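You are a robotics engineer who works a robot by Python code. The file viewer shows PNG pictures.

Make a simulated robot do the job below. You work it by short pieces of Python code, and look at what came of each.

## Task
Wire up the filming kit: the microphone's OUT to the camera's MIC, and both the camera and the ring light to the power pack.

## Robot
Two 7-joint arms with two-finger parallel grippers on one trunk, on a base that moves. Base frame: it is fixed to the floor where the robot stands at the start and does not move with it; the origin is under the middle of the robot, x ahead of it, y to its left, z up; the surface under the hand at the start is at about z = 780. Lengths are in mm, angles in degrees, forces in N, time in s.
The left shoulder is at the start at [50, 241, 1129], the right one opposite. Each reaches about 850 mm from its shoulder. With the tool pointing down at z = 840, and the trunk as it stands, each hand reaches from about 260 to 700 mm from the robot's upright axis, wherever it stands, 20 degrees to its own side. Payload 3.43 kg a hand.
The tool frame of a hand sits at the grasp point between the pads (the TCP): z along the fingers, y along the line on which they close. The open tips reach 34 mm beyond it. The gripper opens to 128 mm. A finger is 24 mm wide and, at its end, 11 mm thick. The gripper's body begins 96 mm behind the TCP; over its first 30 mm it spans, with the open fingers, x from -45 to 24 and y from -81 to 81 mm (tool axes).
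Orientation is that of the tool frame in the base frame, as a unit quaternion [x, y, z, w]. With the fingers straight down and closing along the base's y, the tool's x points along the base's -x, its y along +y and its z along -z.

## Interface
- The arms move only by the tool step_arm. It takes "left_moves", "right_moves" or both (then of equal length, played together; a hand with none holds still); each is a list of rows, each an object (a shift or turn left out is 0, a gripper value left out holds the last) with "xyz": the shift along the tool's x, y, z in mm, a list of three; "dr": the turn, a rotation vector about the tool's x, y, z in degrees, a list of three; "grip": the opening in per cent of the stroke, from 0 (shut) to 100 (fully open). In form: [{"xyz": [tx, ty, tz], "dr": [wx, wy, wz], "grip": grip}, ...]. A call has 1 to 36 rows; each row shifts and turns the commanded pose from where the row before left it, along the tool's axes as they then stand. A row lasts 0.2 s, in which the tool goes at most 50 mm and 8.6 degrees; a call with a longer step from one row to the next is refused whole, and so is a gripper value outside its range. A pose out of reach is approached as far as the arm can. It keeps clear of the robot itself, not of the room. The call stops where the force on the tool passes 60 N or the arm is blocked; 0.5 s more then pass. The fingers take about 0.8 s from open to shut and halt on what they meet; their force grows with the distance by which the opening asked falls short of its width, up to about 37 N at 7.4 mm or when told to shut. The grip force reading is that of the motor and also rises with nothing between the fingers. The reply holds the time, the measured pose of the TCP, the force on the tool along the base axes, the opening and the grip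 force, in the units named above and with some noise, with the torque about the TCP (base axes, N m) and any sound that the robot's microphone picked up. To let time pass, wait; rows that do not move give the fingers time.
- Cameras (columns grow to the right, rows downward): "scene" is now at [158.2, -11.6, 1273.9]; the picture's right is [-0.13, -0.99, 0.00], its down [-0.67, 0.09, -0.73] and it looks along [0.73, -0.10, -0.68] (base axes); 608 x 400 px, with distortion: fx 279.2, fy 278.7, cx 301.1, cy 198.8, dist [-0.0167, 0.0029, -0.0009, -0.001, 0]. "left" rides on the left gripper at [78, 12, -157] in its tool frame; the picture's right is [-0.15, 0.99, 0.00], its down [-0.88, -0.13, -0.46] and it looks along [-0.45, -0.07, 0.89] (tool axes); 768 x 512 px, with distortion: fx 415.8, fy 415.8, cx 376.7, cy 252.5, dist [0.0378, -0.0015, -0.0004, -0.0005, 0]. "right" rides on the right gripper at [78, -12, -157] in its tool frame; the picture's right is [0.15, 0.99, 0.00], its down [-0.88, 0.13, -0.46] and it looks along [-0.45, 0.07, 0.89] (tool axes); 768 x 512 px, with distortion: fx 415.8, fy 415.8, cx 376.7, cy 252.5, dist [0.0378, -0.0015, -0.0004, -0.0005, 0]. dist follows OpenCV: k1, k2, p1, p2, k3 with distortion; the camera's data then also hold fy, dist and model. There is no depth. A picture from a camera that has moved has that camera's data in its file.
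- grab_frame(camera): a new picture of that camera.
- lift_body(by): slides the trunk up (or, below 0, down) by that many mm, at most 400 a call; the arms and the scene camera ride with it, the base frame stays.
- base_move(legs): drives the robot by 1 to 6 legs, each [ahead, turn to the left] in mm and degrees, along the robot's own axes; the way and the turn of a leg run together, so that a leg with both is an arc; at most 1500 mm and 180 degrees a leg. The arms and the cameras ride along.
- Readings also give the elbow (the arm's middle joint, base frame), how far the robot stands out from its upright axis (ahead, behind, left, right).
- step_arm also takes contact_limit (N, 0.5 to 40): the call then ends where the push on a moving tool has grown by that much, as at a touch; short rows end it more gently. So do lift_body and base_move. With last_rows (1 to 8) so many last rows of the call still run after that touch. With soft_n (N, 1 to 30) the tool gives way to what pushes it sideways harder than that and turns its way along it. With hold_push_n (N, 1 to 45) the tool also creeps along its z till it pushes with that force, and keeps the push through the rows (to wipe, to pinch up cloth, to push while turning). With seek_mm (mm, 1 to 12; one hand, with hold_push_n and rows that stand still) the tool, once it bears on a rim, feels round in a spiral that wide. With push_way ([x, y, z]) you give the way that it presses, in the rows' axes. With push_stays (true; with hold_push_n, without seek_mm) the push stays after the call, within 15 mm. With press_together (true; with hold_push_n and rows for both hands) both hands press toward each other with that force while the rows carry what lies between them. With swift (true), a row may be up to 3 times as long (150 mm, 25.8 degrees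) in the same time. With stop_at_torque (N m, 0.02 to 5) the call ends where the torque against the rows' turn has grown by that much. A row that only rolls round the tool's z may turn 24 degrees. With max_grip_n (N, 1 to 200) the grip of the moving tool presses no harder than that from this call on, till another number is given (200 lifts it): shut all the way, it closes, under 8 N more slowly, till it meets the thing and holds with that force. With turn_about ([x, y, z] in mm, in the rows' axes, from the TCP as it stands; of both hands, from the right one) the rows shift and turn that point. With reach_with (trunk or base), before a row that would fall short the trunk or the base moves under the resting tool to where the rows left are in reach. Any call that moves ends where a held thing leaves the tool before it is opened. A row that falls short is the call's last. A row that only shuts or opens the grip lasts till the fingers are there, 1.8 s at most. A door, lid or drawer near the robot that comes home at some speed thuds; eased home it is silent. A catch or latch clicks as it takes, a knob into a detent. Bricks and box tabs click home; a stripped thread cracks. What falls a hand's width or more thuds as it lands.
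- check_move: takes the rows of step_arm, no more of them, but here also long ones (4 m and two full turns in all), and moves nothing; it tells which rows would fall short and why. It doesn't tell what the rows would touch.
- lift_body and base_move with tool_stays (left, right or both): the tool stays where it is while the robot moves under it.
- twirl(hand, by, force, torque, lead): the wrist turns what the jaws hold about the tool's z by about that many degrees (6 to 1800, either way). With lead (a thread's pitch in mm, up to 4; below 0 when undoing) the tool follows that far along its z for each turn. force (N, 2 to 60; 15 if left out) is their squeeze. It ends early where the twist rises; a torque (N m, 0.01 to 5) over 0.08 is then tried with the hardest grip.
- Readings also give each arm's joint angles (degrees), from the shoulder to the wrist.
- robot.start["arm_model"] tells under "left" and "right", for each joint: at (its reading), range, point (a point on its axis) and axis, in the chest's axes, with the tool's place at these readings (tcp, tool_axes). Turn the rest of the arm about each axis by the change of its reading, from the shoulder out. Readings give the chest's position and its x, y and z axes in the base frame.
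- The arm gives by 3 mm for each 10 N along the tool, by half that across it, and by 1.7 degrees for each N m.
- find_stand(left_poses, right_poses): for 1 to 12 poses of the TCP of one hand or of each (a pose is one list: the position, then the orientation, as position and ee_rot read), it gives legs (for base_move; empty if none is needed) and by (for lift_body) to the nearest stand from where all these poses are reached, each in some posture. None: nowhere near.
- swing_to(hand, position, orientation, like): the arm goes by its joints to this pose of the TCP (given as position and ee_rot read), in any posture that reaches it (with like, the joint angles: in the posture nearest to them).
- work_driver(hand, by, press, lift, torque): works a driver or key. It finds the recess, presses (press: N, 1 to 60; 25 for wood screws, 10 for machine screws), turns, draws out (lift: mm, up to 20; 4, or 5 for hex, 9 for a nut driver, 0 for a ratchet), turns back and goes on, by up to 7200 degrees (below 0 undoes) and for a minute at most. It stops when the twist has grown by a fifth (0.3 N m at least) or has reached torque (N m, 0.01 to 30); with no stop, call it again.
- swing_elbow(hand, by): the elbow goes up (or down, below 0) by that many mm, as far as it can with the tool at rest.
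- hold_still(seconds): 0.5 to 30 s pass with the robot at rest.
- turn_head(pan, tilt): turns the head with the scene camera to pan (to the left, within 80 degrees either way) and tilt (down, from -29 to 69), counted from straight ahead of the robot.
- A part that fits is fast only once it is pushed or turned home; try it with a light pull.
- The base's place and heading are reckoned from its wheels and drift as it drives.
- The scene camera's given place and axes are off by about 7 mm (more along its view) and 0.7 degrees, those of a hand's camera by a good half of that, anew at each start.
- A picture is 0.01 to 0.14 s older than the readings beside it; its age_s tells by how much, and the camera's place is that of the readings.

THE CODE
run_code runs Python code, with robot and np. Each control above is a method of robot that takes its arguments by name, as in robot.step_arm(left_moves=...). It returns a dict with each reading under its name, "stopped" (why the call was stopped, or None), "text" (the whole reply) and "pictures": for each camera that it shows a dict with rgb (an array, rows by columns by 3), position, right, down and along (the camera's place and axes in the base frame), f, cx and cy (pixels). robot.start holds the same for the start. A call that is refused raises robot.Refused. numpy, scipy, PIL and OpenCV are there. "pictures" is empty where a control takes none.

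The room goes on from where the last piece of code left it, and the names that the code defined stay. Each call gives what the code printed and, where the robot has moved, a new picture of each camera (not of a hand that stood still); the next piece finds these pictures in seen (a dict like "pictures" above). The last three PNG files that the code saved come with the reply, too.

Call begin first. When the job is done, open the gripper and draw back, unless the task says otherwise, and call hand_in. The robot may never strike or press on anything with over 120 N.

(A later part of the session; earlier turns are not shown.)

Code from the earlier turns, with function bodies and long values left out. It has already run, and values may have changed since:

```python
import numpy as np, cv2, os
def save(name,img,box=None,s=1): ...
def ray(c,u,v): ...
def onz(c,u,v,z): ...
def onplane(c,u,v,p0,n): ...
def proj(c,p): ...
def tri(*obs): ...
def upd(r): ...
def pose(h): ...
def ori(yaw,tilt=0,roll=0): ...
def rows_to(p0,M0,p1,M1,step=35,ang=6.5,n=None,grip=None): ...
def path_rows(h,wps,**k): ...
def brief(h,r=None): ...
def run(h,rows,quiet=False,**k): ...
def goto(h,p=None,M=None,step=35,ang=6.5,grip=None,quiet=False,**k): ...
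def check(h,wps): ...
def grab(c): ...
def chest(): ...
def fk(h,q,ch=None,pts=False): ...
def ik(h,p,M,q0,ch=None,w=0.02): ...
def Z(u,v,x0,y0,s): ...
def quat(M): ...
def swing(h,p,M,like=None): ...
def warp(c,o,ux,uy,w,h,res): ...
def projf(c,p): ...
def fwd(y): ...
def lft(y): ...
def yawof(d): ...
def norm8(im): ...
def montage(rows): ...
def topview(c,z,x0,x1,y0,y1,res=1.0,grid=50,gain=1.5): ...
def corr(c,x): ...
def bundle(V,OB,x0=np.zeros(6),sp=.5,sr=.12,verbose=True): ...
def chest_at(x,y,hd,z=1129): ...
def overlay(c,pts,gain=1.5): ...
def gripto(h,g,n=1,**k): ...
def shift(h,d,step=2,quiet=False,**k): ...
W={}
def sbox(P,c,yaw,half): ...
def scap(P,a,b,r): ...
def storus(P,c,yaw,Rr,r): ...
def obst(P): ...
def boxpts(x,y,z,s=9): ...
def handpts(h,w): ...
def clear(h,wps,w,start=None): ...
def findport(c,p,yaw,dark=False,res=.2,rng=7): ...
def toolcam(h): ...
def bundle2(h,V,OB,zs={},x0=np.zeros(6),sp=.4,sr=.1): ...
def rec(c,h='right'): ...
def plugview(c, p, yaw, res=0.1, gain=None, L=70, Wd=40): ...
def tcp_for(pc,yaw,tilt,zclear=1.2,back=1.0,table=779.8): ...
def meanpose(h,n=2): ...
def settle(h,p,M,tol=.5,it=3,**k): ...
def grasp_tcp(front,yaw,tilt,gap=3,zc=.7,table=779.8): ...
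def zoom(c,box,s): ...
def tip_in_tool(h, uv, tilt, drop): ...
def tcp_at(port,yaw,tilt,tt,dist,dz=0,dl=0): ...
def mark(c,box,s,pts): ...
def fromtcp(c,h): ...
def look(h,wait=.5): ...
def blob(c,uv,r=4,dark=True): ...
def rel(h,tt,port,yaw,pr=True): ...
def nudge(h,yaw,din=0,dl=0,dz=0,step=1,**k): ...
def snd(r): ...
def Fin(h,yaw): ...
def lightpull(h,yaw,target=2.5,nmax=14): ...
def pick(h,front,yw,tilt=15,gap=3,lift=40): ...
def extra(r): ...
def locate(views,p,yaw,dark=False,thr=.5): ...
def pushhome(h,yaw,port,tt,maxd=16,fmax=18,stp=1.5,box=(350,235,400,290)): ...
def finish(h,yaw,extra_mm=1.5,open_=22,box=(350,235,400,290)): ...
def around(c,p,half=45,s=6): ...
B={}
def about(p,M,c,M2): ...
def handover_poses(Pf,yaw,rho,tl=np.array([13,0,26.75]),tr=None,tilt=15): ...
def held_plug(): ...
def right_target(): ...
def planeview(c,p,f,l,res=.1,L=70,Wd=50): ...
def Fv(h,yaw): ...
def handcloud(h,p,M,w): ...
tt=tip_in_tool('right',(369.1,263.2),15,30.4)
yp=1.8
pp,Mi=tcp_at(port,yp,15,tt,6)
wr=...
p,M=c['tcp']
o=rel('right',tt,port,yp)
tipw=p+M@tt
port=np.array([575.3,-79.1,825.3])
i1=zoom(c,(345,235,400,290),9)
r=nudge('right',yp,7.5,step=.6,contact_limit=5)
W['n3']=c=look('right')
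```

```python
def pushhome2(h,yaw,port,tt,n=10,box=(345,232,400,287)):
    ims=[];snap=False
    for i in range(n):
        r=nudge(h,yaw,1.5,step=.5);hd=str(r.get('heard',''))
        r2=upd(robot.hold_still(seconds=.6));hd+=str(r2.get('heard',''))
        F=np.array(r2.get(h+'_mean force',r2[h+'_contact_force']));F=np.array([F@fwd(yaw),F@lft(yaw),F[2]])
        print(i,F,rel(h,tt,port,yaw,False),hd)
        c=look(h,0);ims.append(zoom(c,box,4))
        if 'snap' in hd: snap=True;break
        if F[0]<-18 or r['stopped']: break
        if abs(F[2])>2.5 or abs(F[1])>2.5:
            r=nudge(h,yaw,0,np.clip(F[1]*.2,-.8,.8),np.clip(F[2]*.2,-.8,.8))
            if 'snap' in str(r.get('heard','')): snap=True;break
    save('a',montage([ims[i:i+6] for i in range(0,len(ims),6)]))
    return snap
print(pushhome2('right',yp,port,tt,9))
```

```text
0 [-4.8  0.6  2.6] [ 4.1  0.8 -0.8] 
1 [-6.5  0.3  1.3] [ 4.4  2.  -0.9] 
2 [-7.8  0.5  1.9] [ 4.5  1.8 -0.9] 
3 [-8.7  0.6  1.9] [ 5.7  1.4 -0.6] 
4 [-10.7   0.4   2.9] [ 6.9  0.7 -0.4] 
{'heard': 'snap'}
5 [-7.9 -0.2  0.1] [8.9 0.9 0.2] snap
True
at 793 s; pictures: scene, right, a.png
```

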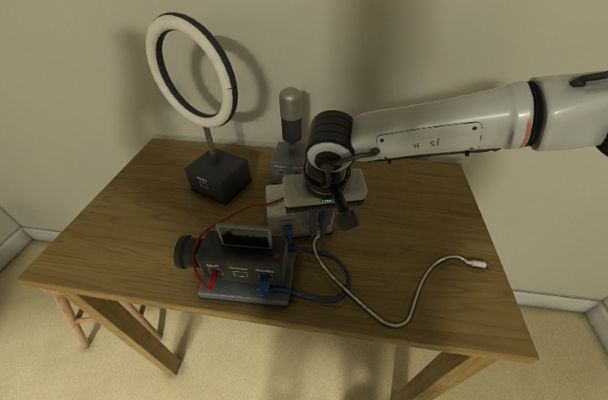

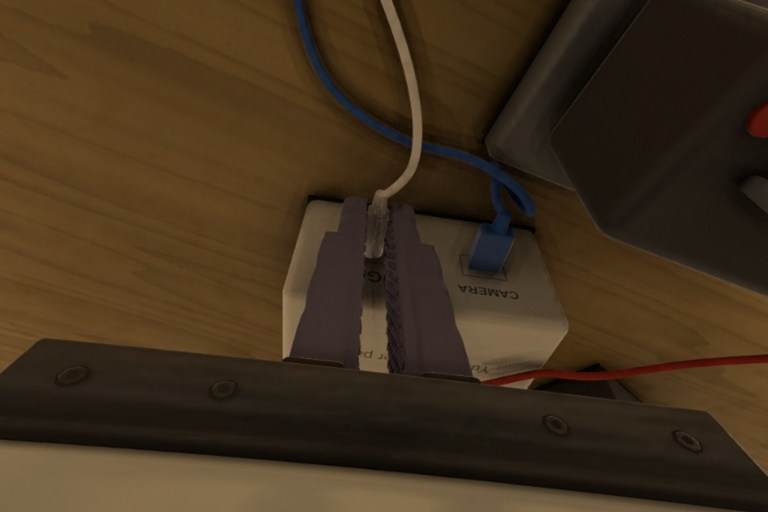

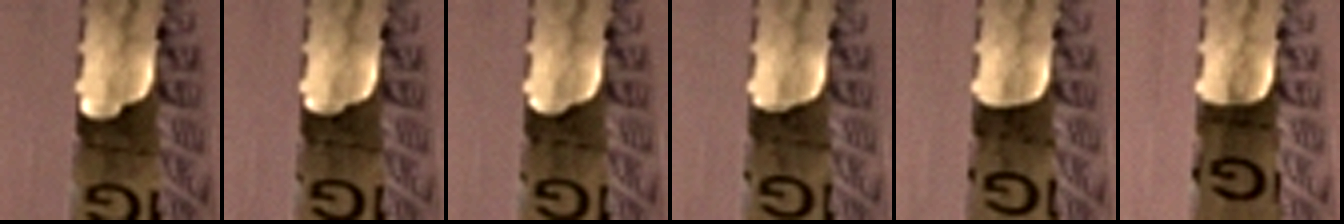

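```python
finish('right',yp,2.5,20,box=(345,232,400,287))
nudge('right',yp,-2.5,0,0,contact_limit=3)
r=shift('right',[0,0,60],4,contact_limit=3)
goto('right',[530,-160,950],ori(0,15),step=15);W['n5']=look('right')
save('b',zoom(W['n5'],(400,100,660,300),4))
goto('right',[480,-350,900],ori(-95,15),step=20);W['e0']=look('right')
```

```text
seat force -8.939583449964392
pull forces [-8.7, -8.7, -8.3, -9.8, -8.0, -8.1, -6.3, -4.6, -3.4, -2.7, -1.4, -1.2, 2.9]
rest -4.1011179734073115
right p [550.9 -79.3 856.6] yaw 1.6 tilt 14.8 roll -0.2 F [-0.3, -0.9, 0.2] w 25.5 gf 0.1 q [  97.   21. -111.   93.  -99.   67. -108.] stop None
right p [551.5 -79.6 917.2] yaw 1.7 tilt 15.4 roll -0.1 F [0.5, -0.8, 0.5] w 25.5 gf 0.1 q [ 103.   23. -107.   94.  -94.   72. -110.] stop None
right p [ 530.3 -160.5  949. ] yaw 0.5 tilt 15.2 roll 0.2 F [-0.2, 0.1, -0.1] w 25.5 gf 0.0 q [ 107.   38. -106.  105.  -92.   75. -114.] stop None
right p [ 479.6 -349.6  900.4] yaw -95.6 tilt 14.8 roll 0.1 F [0.2, -0.1, 1.3] w 25.5 gf 0.1 q [ 108.   54. -116.  103.  -92.   88.  -38.] stop None
at 819 s; pictures: scene, right, a.png, b.png
```

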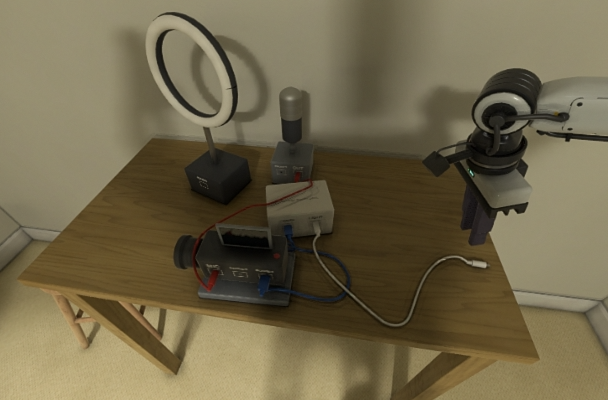

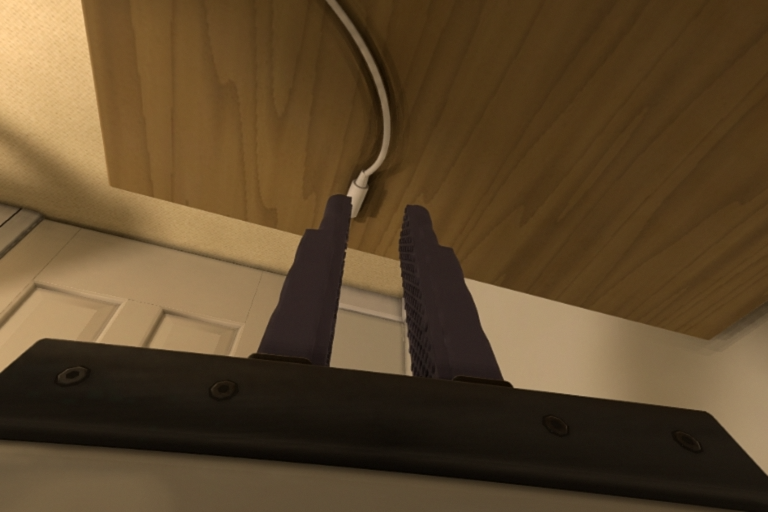

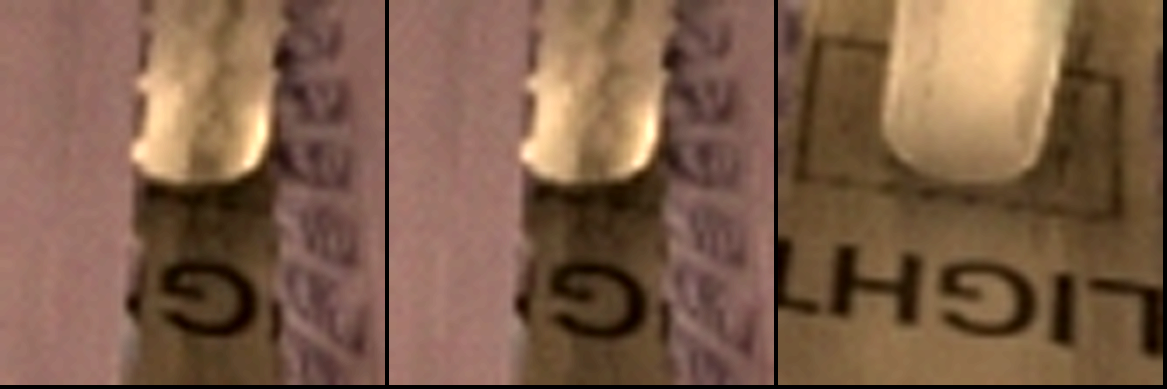

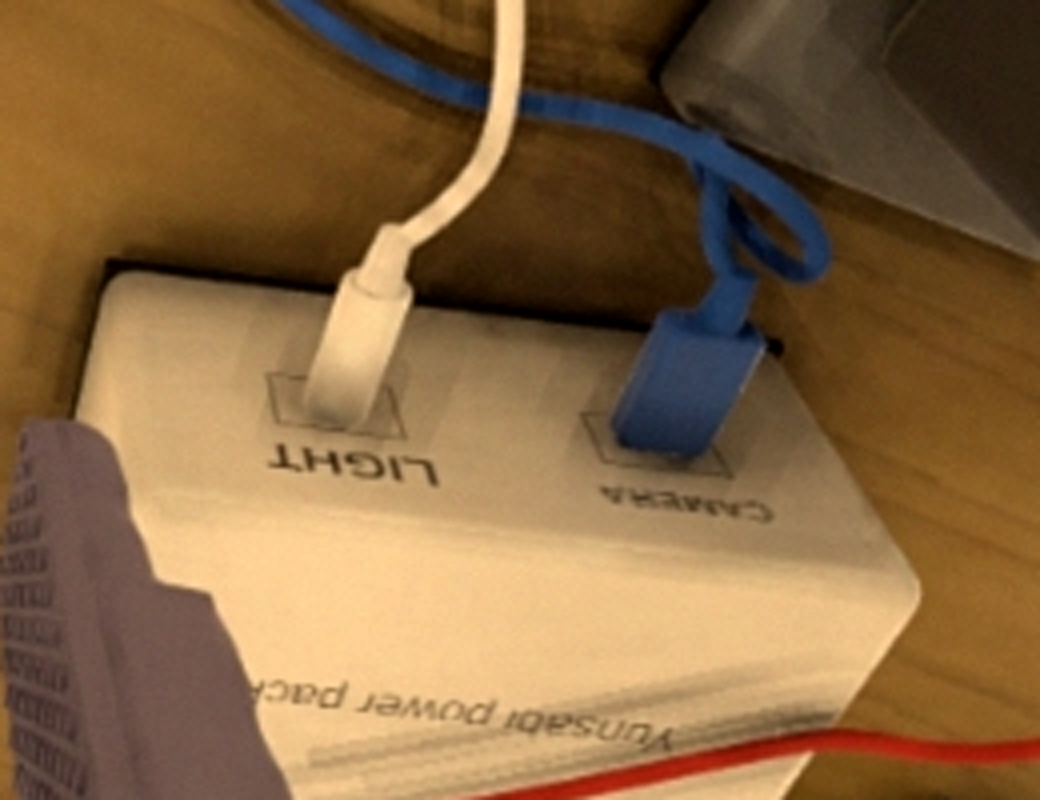

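```python
b=onz(W['e0'],364,174,786.2);a=onz(W['e0'],350.5,212,786.2);yw=yawof(a-b);print(a,b,yw)
front=b+36*fwd(yw);Mp=ori(yw,15);pt=grasp_tcp(front,yw,15)
check('right',[(pt+[0,0,24],Mp),(pt,Mp)])
goto('right',pt+[0,0,24],Mp,step=12,grip=24)
W['e1']=look('right')
save('a',plugview(W['e1'],front,yw))
```

```text
[ 459.2 -412.8  786.2] [ 468.2 -380.5  786.2] -105.65335626153153
every row is in reach
right p [ 465.2 -392.7  840. ] yaw -105.4 tilt 15.3 roll -0.2 F [0.8, 0.1, -1.1] w 30.3 gf 0.2 q [ 101.   58. -119.  100.  -96.   82.  -33.] stop None
at 822 s; pictures: scene, right, a.png
```

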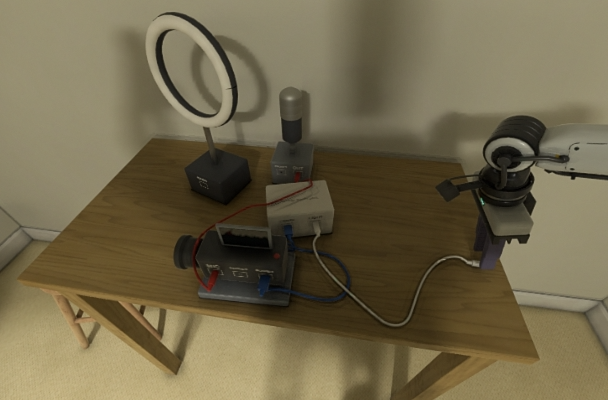

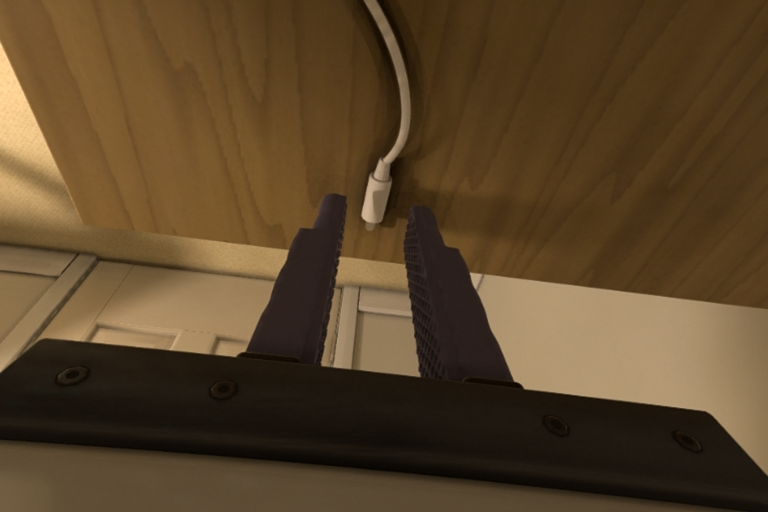

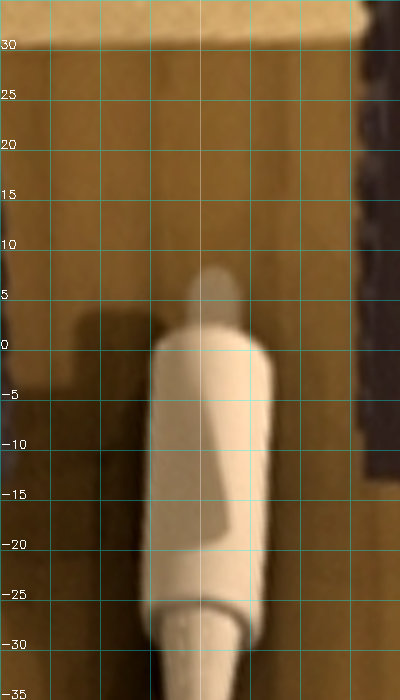

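```python
front=front-2*fwd(yw)-1.2*lft(yw);yw=-108
GA=pick('right',front,yw)
a,b=onz(B['l1'],279,199.5,780.5),onz(B['l1'],439,215,780.5);print(a,b,yawof(b-a)-90)
a,b=onz(B['w1'],191,76,780.5),onz(B['w1'],217.5,237,780.5);print(a,b,yawof(b-a)-90)
a,b=onz(B['l2'],318,183,780.5),onz(B['l2'],428,234,780.5);print(a,b,yawof(b-a)-90)
yr=-32;port=np.array([727.7,177.3,825.7]);pp,Mi=tcp_at(port,yr,15,tt,6)
print(robot.find_stand(right_poses=[list(map(float,p))+quat(Mi) for p in (pp,pp+20*fwd(yr),pp+[-40,20,100])])['text'][:300])
for b in[(85,0,15),(85,0,22),(110,10,20),(110,10,28)]:
    print(b,[(np.round(q),round(e,1)) for q,e in [ik('right',p,Mi,np.array([95,0,-100,60,-90,80,-80.]),chest_at(*b,1140)) for p in (pp+20*fwd(yr),pp+[-40,20,150])]])
```

```text
touch [ 464.4 -390.3  816.4] [-0.7  0.4 -0. ] True
right p [ 464.4 -390.3  816.4] yaw -108.1 tilt 14.9 roll 0.2 F [0.3, -0.4, 0.2] w 10.5 gf 36.7 q [  98.   57. -120.   98.  -97.   79.  -30.] stop None
right p [ 462.2 -391.   855.7] yaw -108.1 tilt 14.9 roll 0.1 F [-0.3, 0.8, -0.4] w 10.5 gf 37.2 q [ 102.   59. -117.  101.  -95.   85.  -31.] stop None
[696.3 128.  780.5] [763.7 226.2 780.5] -34.4589458372938
[696.7 130.2 780.5] [766.1 227.8 780.5] -35.39836304918464
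[698.4 128.7 780.5] [764.8 227.2 780.5] -33.97159571720042
legs: [[0.0, 33.7], [270.4, 0.0], [0.0, -33.7]]
by: 0.0
(85, 0, 15) [(array([  84.,  -20.,  -90.,   17., -108.,   81.,  -95.]), np.float64(25.2)), (array([101., -20., -90.,  27., -97.,  96., -87.]), np.float64(21.2))]
(85, 0, 22) [(array([  85.,  -18., -104.,    9.,  -93.,   82.,  -97.]), np.float64(0.6)), (array([ 103.,  -14., -100.,   29.,  -88.,   96.,  -85.]), np.float64(0.0))]
(110, 10, 20) [(array([  89.,   -9., -105.,   33.,  -93.,   82.,  -84.]), np.float64(0.0)), (array([104., -11., -99.,  41., -87.,  96., -78.]), np.float64(0.0))]
(110, 10, 28) [(array([  92.,    8., -107.,   54.,  -94.,   82.,  -73.]), np.float64(0.0)), (array([ 106.,    4., -100.,   58.,  -86.,   97.,  -68.]), np.float64(0.0))]
at 831 s; pictures: scene, right, a.png
```

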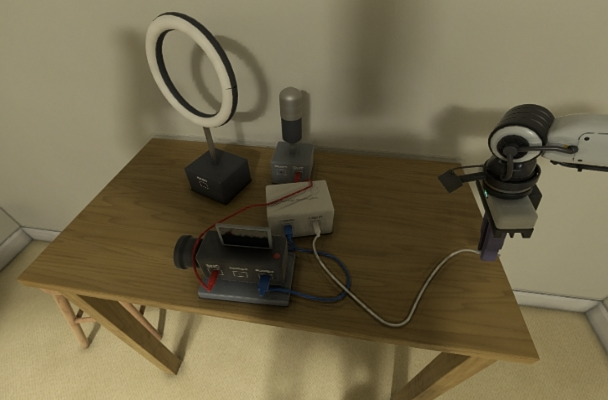

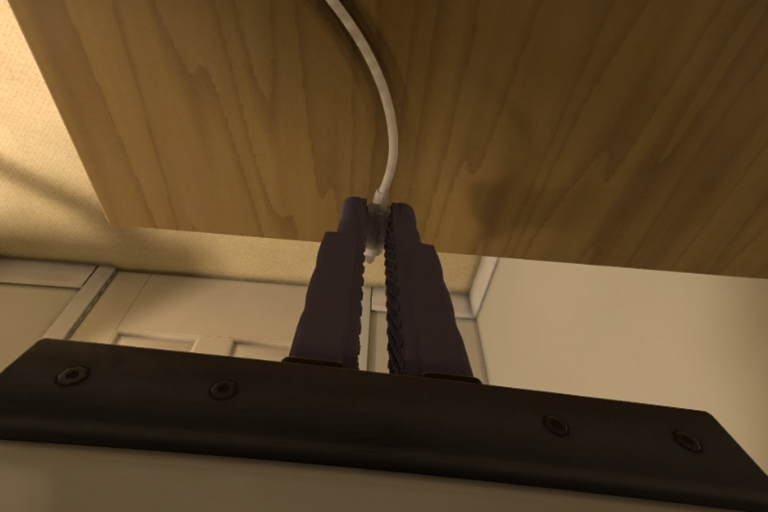

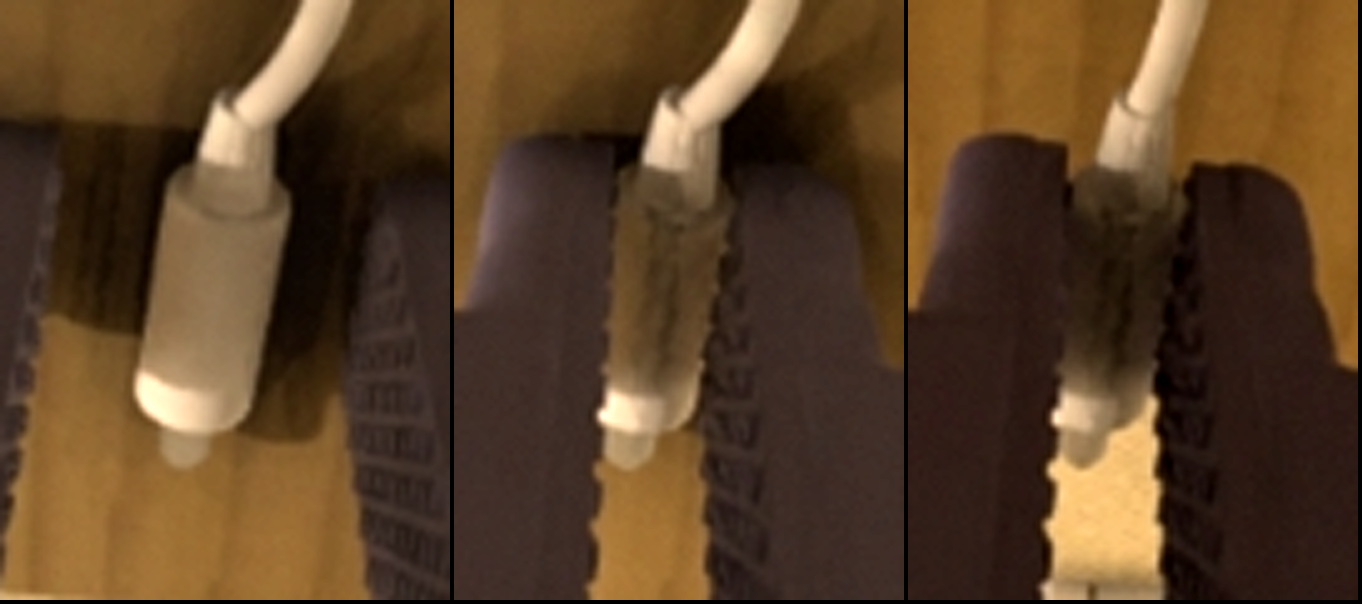

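```python
tt=tip_in_tool('right',(369.2,261.7),15,30.4);print(tt,ori(0,15)@tt)
goto('left',[380,340,1090],ori(20,0),step=25)
wr=[([520,-350,960],ori(-85,15)),([590,-260,1100],ori(-55,15)),([610,-150,1190],ori(-45,22))]
clear('right',wr,11);r=check('right',wr)
if 'every row' in r['text']: r=run('right',path_rows('right',wr,step=9,ang=4),contact_limit=3)
if not r['stopped']:
    r=upd(robot.base_move(legs=[[0,26],[95,0]],tool_stays='right'));extra(r);print(r['stopped'],r['robot x, y, heading']);brief('right');brief('left')
    upd(robot.turn_head(pan=-22,tilt=45))
Sx=look('scene')
```

```text
[-24.6   0.1  38.1] [ 33.6   0.1 -30.4]
left p [ 379.8  341.4 1089.8] yaw 20.1 tilt 0.3 roll -0.1 F [0.3, 0.2, -0.2] w 0.0 gf 26.6 q [ 112.   72.  -79.  114.  -70.  115. -112.] stop None
clear: []
every row is in reach
right p [ 611.3 -151.  1191.2] yaw -45.3 tilt 22.0 roll 0.3 F [0.2, 0.1, 1.1] w 10.5 gf 36.8 q [123.  10. -99.  53. -84. 106. -96.] stop None
None [111.9, 40.9, 25.5]
right p [ 614.  -150.4 1190.8] yaw -45.5 tilt 21.9 roll 0.2 F [0.3, 0.4, -0.1] w 10.5 gf 36.5 q [ 158.   58. -122.  107.  -73.  116.  -72.] stop None
left p [ 279.3  505.4 1088.8] yaw 46.3 tilt -0.2 roll 0.1 F [0.7, 0.7, -0.1] w 0.0 gf 26.8 q [ 113.   72.  -81.  114.  -69.  115. -112.] stop None
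at 860 s; pictures: scene, right, left
```

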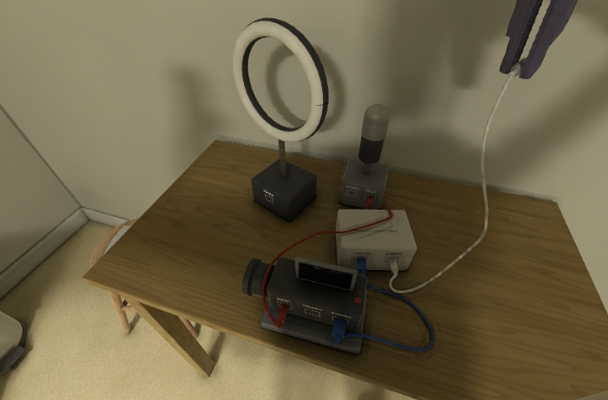

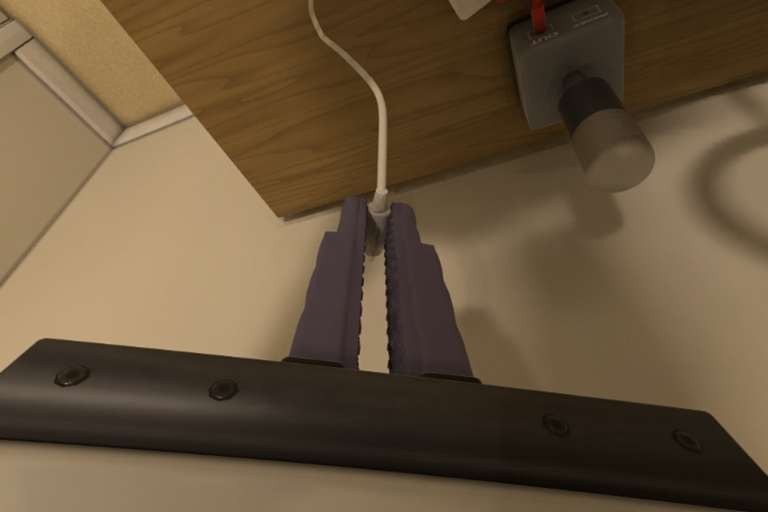

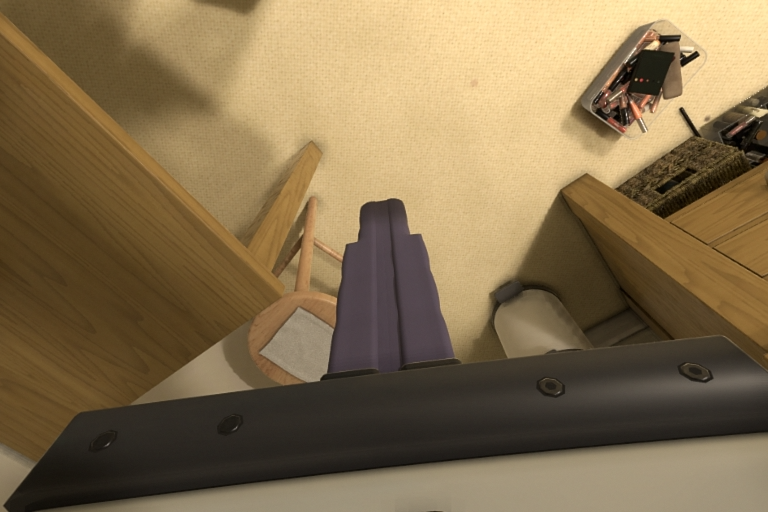

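```python
yr=-34.6;pp,Mi=tcp_at(port,yr,15,tt,6)
wr=[([595,-20,1245],ori(-40,25)),([600,120,1190],ori(-36,22)),([615,240,1060],ori(yr,17)),(pp-50*fwd(yr)+[0,0,80],Mi),(pp-15*fwd(yr)+[0,0,25],Mi),(pp,Mi),(pp+18*fwd(yr),Mi)]
clear('right',wr,11);r=check('right',wr)
if 'every row' in r['text']:
    r=run('right',path_rows('right',wr[:2],step=9,ang=4),contact_limit=3);Sa=look('scene')
    if not r['stopped']: r=run('right',path_rows('right',wr[2:3],step=9,ang=4),contact_limit=3);W['q0']=look('right')
    save('a',Sa,(200,100,480,360),3)
```

```text
clear: [(-0.8, 'fing', 'ringbase', 6), (34.6, 'body', 'ring', 6)]
every row is in reach
right p [ 598.2  120.2 1189.7] yaw -35.7 tilt 21.8 roll 0.1 F [0.6, 0.1, 0.0] w 10.5 gf 36.7 q [ 139.   15. -112.   79.  -63.  104.  -65.] stop None
right p [ 616.3  239.6 1060.6] yaw -35.0 tilt 17.3 roll -0.2 F [0.6, -0.1, 0.1] w 10.5 gf 36.9 q [ 121.   -2. -115.   61.  -66.   93.  -65.] stop None
at 880 s; pictures: scene, right, a.png
```

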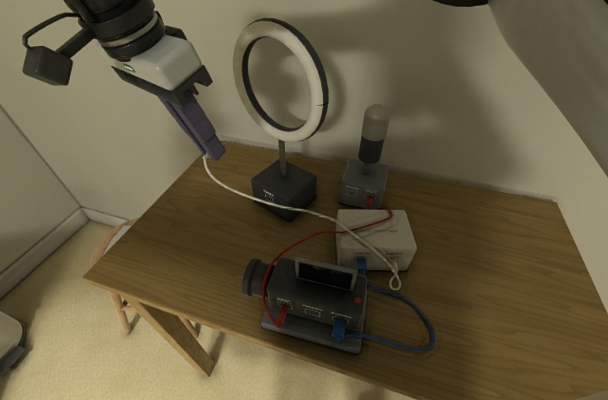

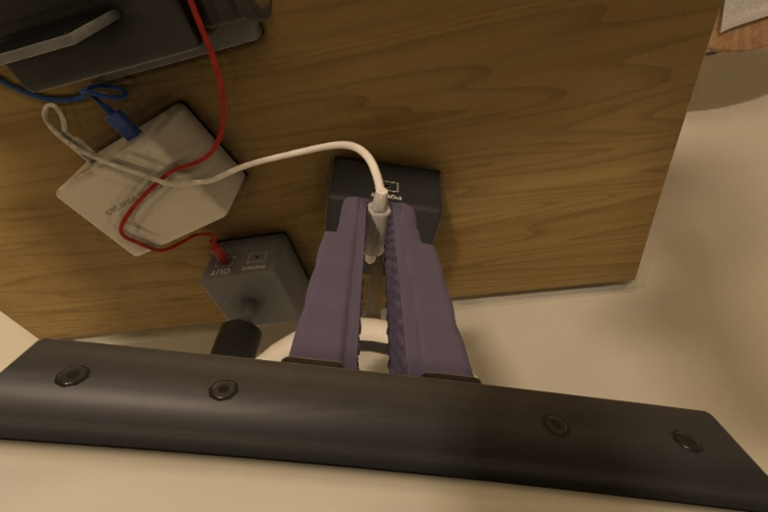

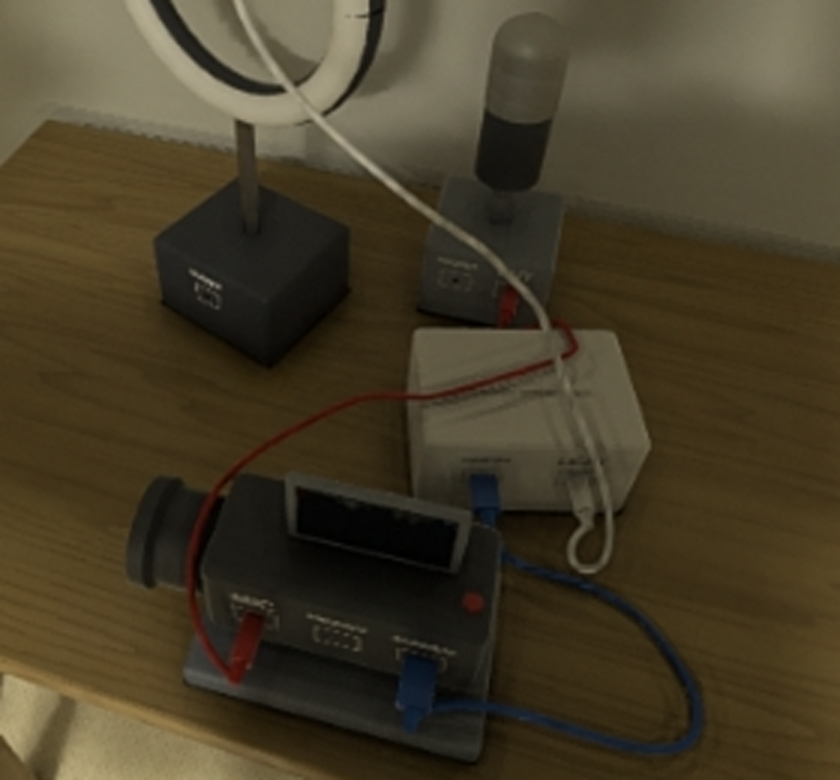

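```python
w1=(pp-55*fwd(yr)-40*lft(yr)+[0,0,90],Mi);w2=(pp-20*fwd(yr)-45*lft(yr)+[0,0,15],Mi)
clear('right',[w1,w2],11)
r=goto('right',*w1,step=8,contact_limit=3);W['q1']=look('right')
r=goto('right',*w2,step=6,contact_limit=3);W['q2']=look('right')
t=locate(['q1','q2'],port,yr)
for v in('q1','q2'):
    uv,q,s=findport(W[v],port,yr);print(v,onz(W[v],*uv,825.7))
```

```text
clear: [(39.2, 'fing', 'ringbase', 1)]
right p [626.7 196.8 946.4] yaw -34.5 tilt 14.9 roll 0.2 F [-0.5, -0.1, 0.5] w 10.5 gf 37.2 q [ 115.    7. -122.   78.  -72.   77.  -58.] stop None
right p [653.3 175.5 870. ] yaw -34.5 tilt 14.9 roll 0.2 F [-0.1, 0.6, 0.7] w 10.5 gf 37.0 q [ 107.   10. -126.   78.  -78.   70.  -58.] stop None
  q1 off (left,up) 1.4 1.0 score 0.32
  q2 off (left,up) 2.8 -0.6 score 0.55
q1 [729.3 178.2 825.7]
q2 [728.7 179.8 825.7]
at 891 s; pictures: scene, right
```

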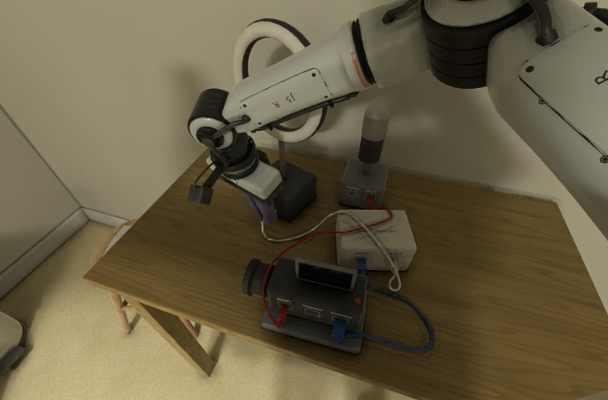

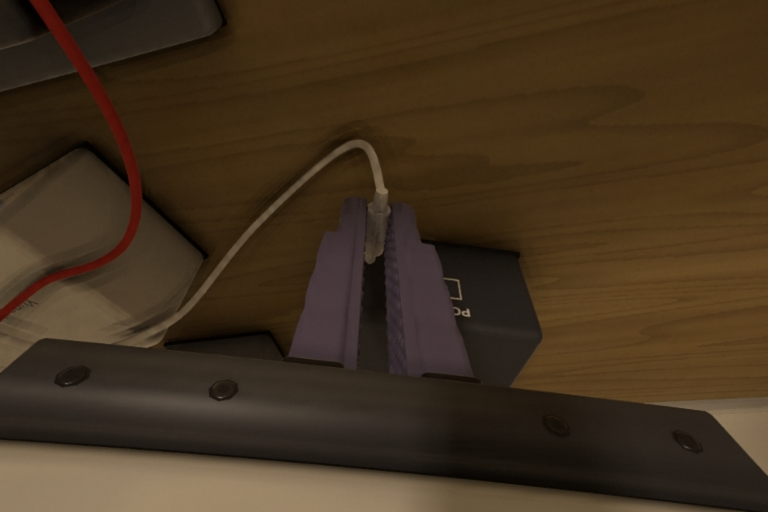

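```python
port=np.array([728.9,179.4,825.7]);pp,Mi=tcp_at(port,yr,15,tt,6)
r=run('right',path_rows('right',[(pp-8*fwd(yr),Mi),(pp,Mi)],step=3),contact_limit=3)
W['q3']=c=look('right');p,M=c['tcp'];o=rel('right',tt,port,yr);tipw=p+M@tt
save('a',mark(c,(330,220,420,310),10,[(port,(0,255,0)),(tipw,(255,0,0)),(tipw-o[0]*fwd(yr),(0,100,255))]))
```

```text
right p [696.7 200.6 857.3] yaw -34.4 tilt 15.1 roll -0.3 F [0.6, 0.1, 0.1] w 10.5 gf 37.6 q [ 100.    4. -125.   59.  -77.   72.  -69.] stop None
tip rel port (in,left,up) [-5.3 -0.7  1.2] F [-0.2  0.7  0.2] T [0.01, -0.01, 0.04]
at 896 s; pictures: scene, right, a.png
```

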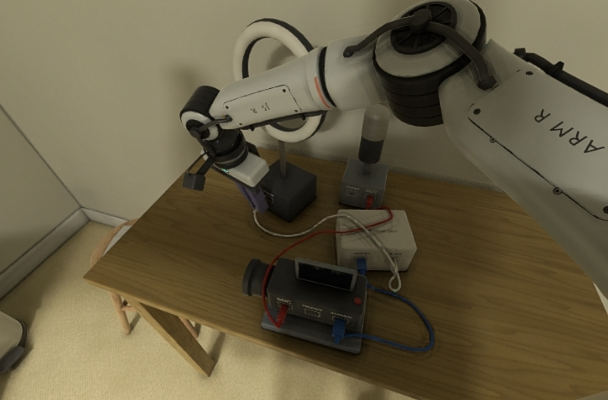

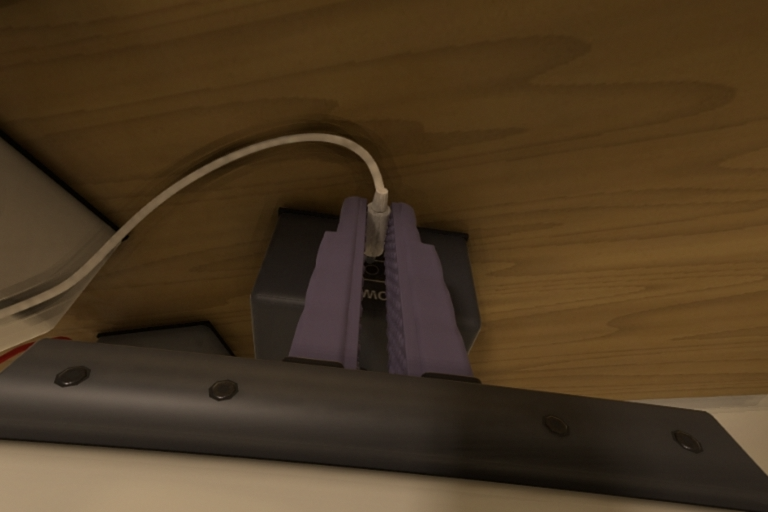

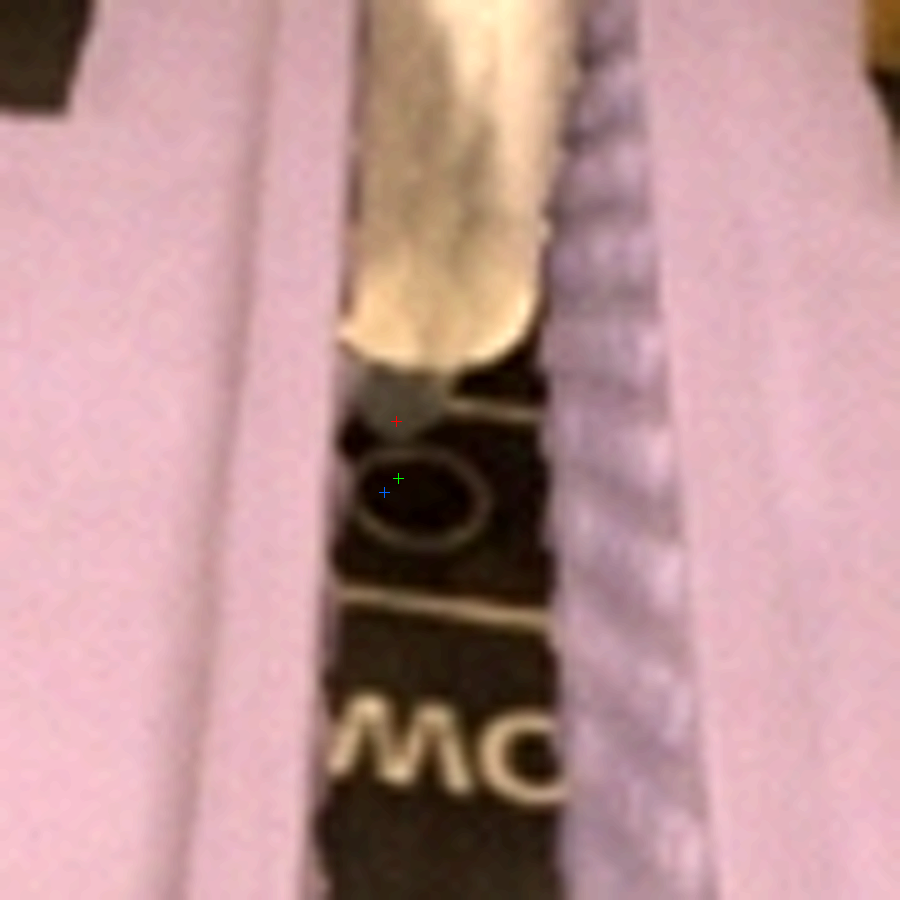

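```python
port=port+1.2*lft(yr)+.7*fwd(yr)
nudge('right',yr,1,1.9,-.3)
c=look('right');i1=zoom(c,(345,235,400,290),9)
r=nudge('right',yr,8.5,step=.6,contact_limit=5);print(r['stopped'])
W['q4']=c=look('right');rel('right',tt,port,yr)
save('a',montage([[i1,zoom(c,(345,235,400,290),9)]]))
```

```text
None
tip rel port (in,left,up) [ 1.  -1.1  2.6] F [-1.2 -0.2  0.7] T [0.03, 0.06, -0.05]
at 901 s; pictures: scene, right, a.png
```

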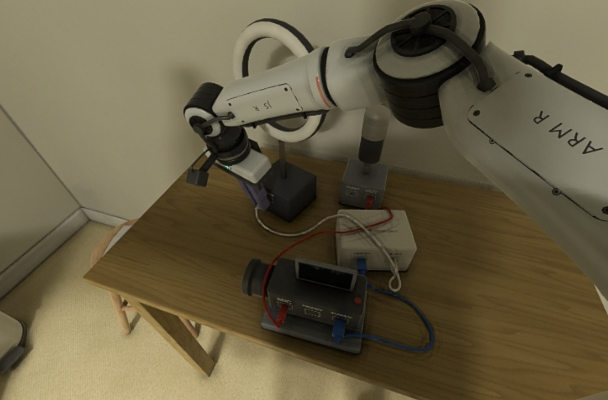

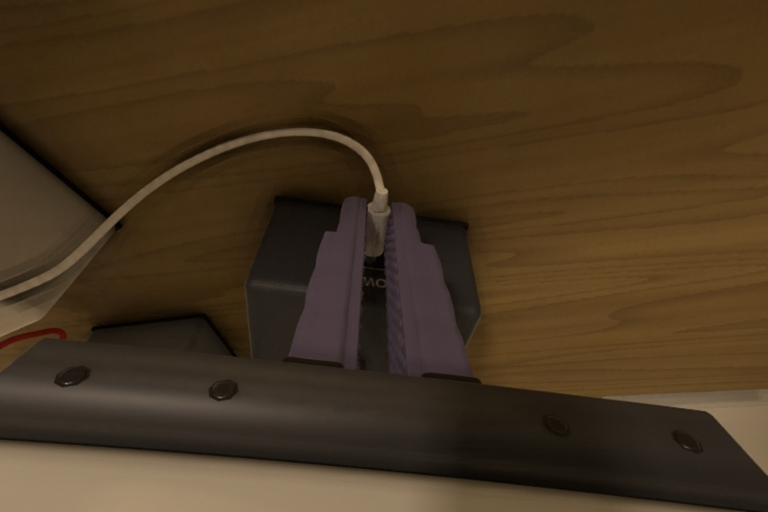

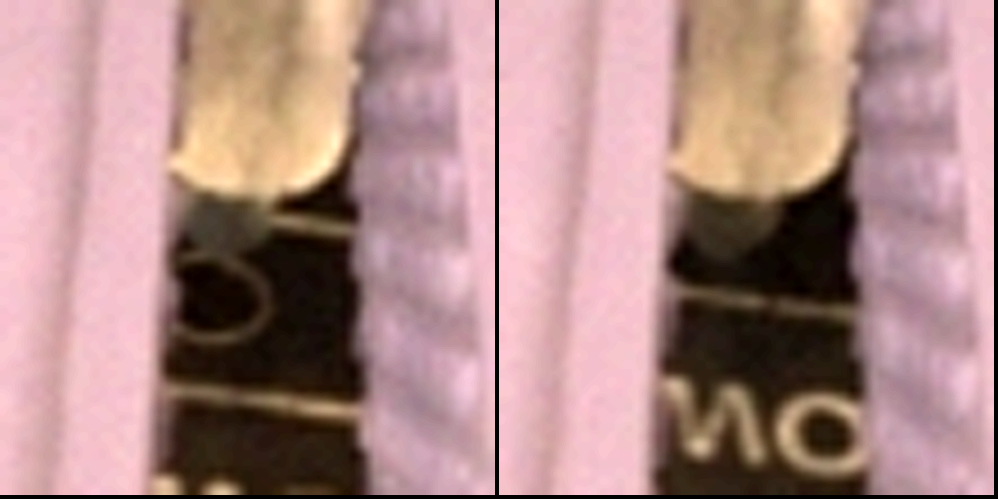

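```python
nudge('right',yr,-3,0,0,step=.7);nudge('right',yr,0,-.3,-2.8,step=.7)
c=look('right');i1=zoom(c,(345,235,400,290),9);rel('right',tt,port,yr)
r=nudge('right',yr,3,step=.5,contact_limit=4);print(r['stopped'])
c=look('right');i2=zoom(c,(345,235,400,290),9);rel('right',tt,port,yr)
save('a',montage([[i1,i2]]))
```

```text
tip rel port (in,left,up) [-1.1 -0.2 -1.7] F [ 0.1 -0.9  0. ] T [0.01, 0.03, -0.01]
stopped in row 6 (right hand): the force on the tool changed by as much as was asked; the commanded pose now lies on the row's line, as far along as the tool got
tip rel port (in,left,up) [ 1.6  1.6 -0.9] F [-0.3 -0.6 -0.9] T [-0.02, 0.03, -0.02]
at 906 s; pictures: scene, a.png
```

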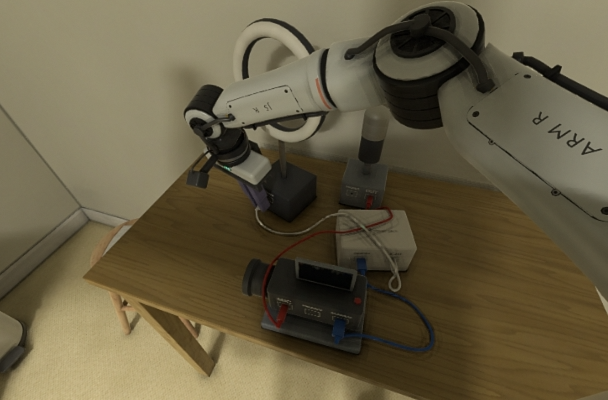

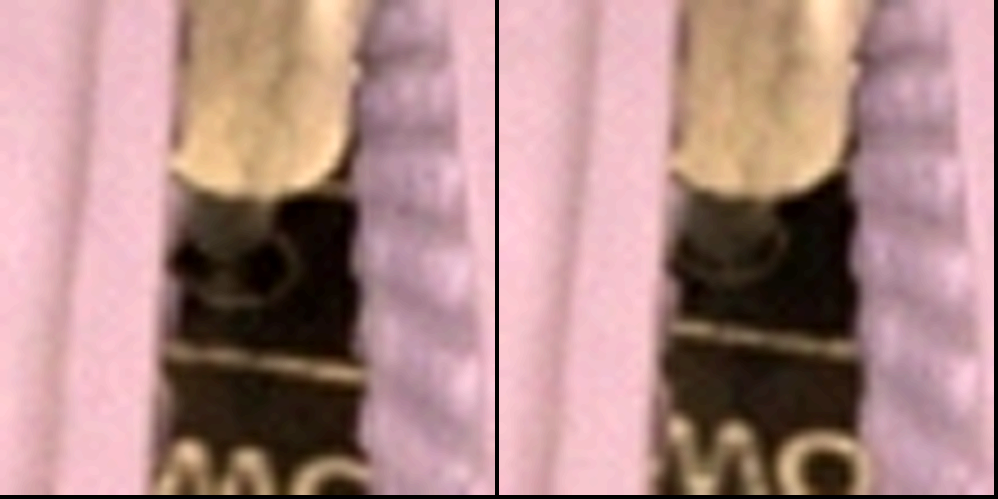

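```python
print(brief('right'))
c=look('right')
print(rel('right',tt,port,yr))
```

```text
right p [704.6 199.5 855.2] yaw -34.5 tilt 15.1 roll -0.1 F [-0.6, -0.3, -0.9] w 10.5 gf 36.9 q [ 100.    4. -125.   57.  -77.   73.  -70.] stop None
None
tip rel port (in,left,up) [ 1.6  1.6 -1.3] F [-1.   0.3 -1.7] T [0.04, 0.04, 0.02]
[ 1.6  1.6 -1.3]
at 907 s; pictures: scene
```

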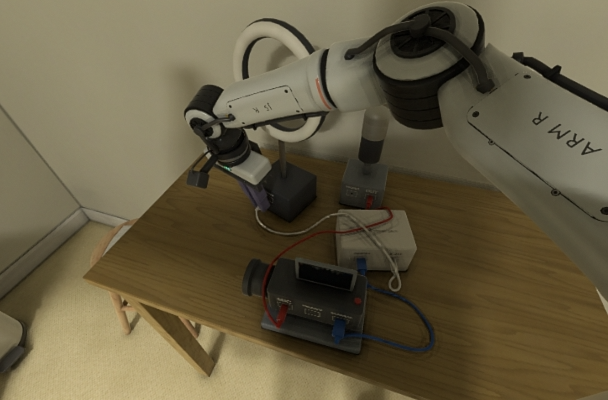

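```python
ref=look('right');save('b',ref)
print(pushhome2('right',yr,port,tt,6))
```

```text
0 [-1.5  0.1 -0.7] [ 2.2 -0.4 -2.2] 
1 [-3.3  0.9 -2.4] [ 2.7  0.  -2.5] 
2 [-3.4  0.5 -2.7] [ 4.1 -0.6 -0.4] 
3 [-5.3 -1.  -0.6] [ 4.4 -0.1 -1.8] 
4 [-6.2 -1.  -0.5] [ 4.5 -0.  -1.8] 
5 [-7.7 -0.5 -2.4] [ 5.9  0.8 -2.7] 
False
at 916 s; pictures: scene, right, b.png, a.png
```

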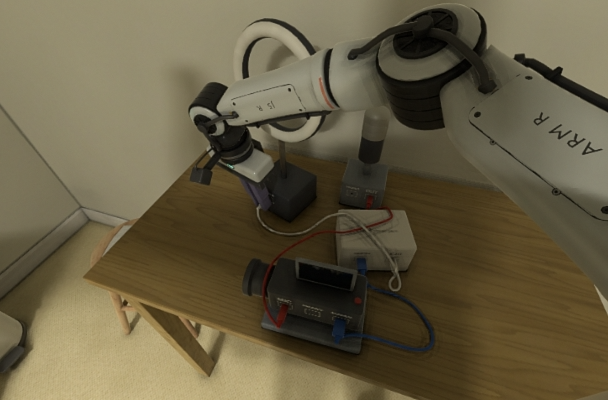

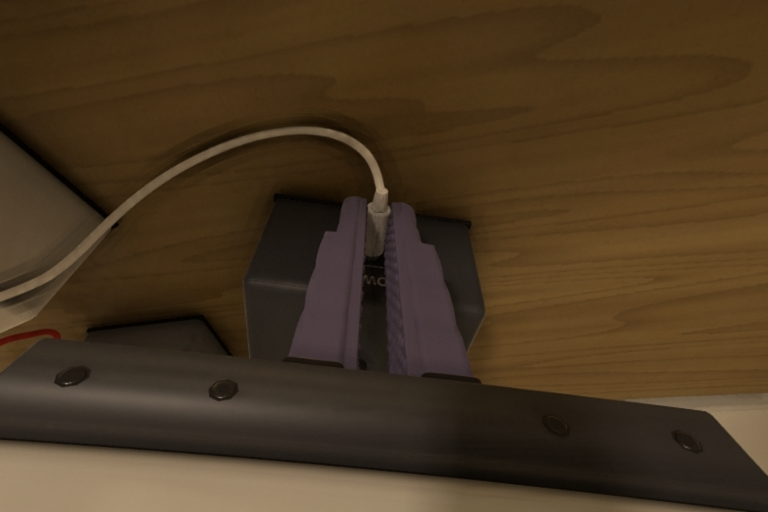

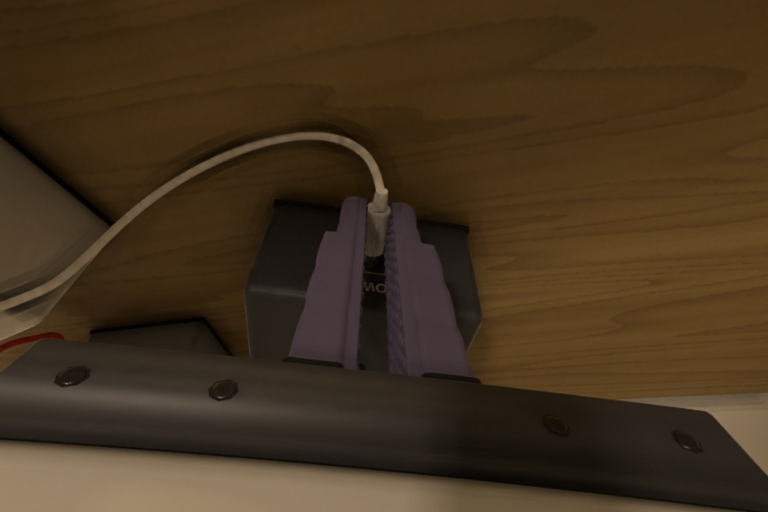

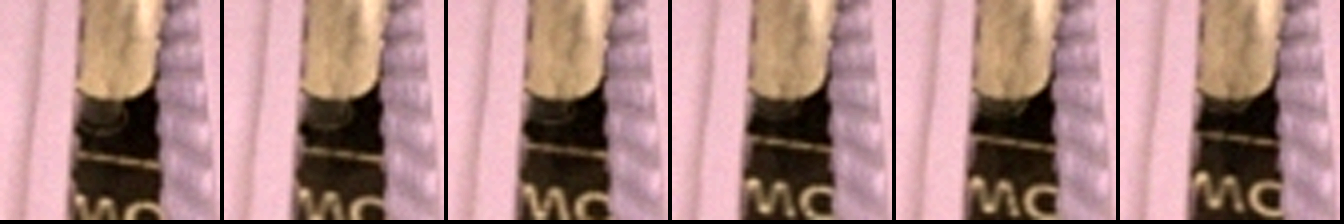

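```python
s0=look('scene')
print(pushhome2('right',yr,port,tt,4))
s1=look('scene')
save('b',montage([[zoom(k,(220,10,340,230),3) for k in (s0,s1)]]))
```

```text
0 [-9.5 -1.  -2.4] [ 6.4  0.8 -2.8] 
1 [-9.4 -1.  -2.6] [ 6.5  0.1 -1.9] 
{'heard': 'snap'}
2 [-7.8 -0.7 -1. ] [10.  -0.6 -1.6] snap
True
at 921 s; pictures: scene, right, a.png, b.png
```

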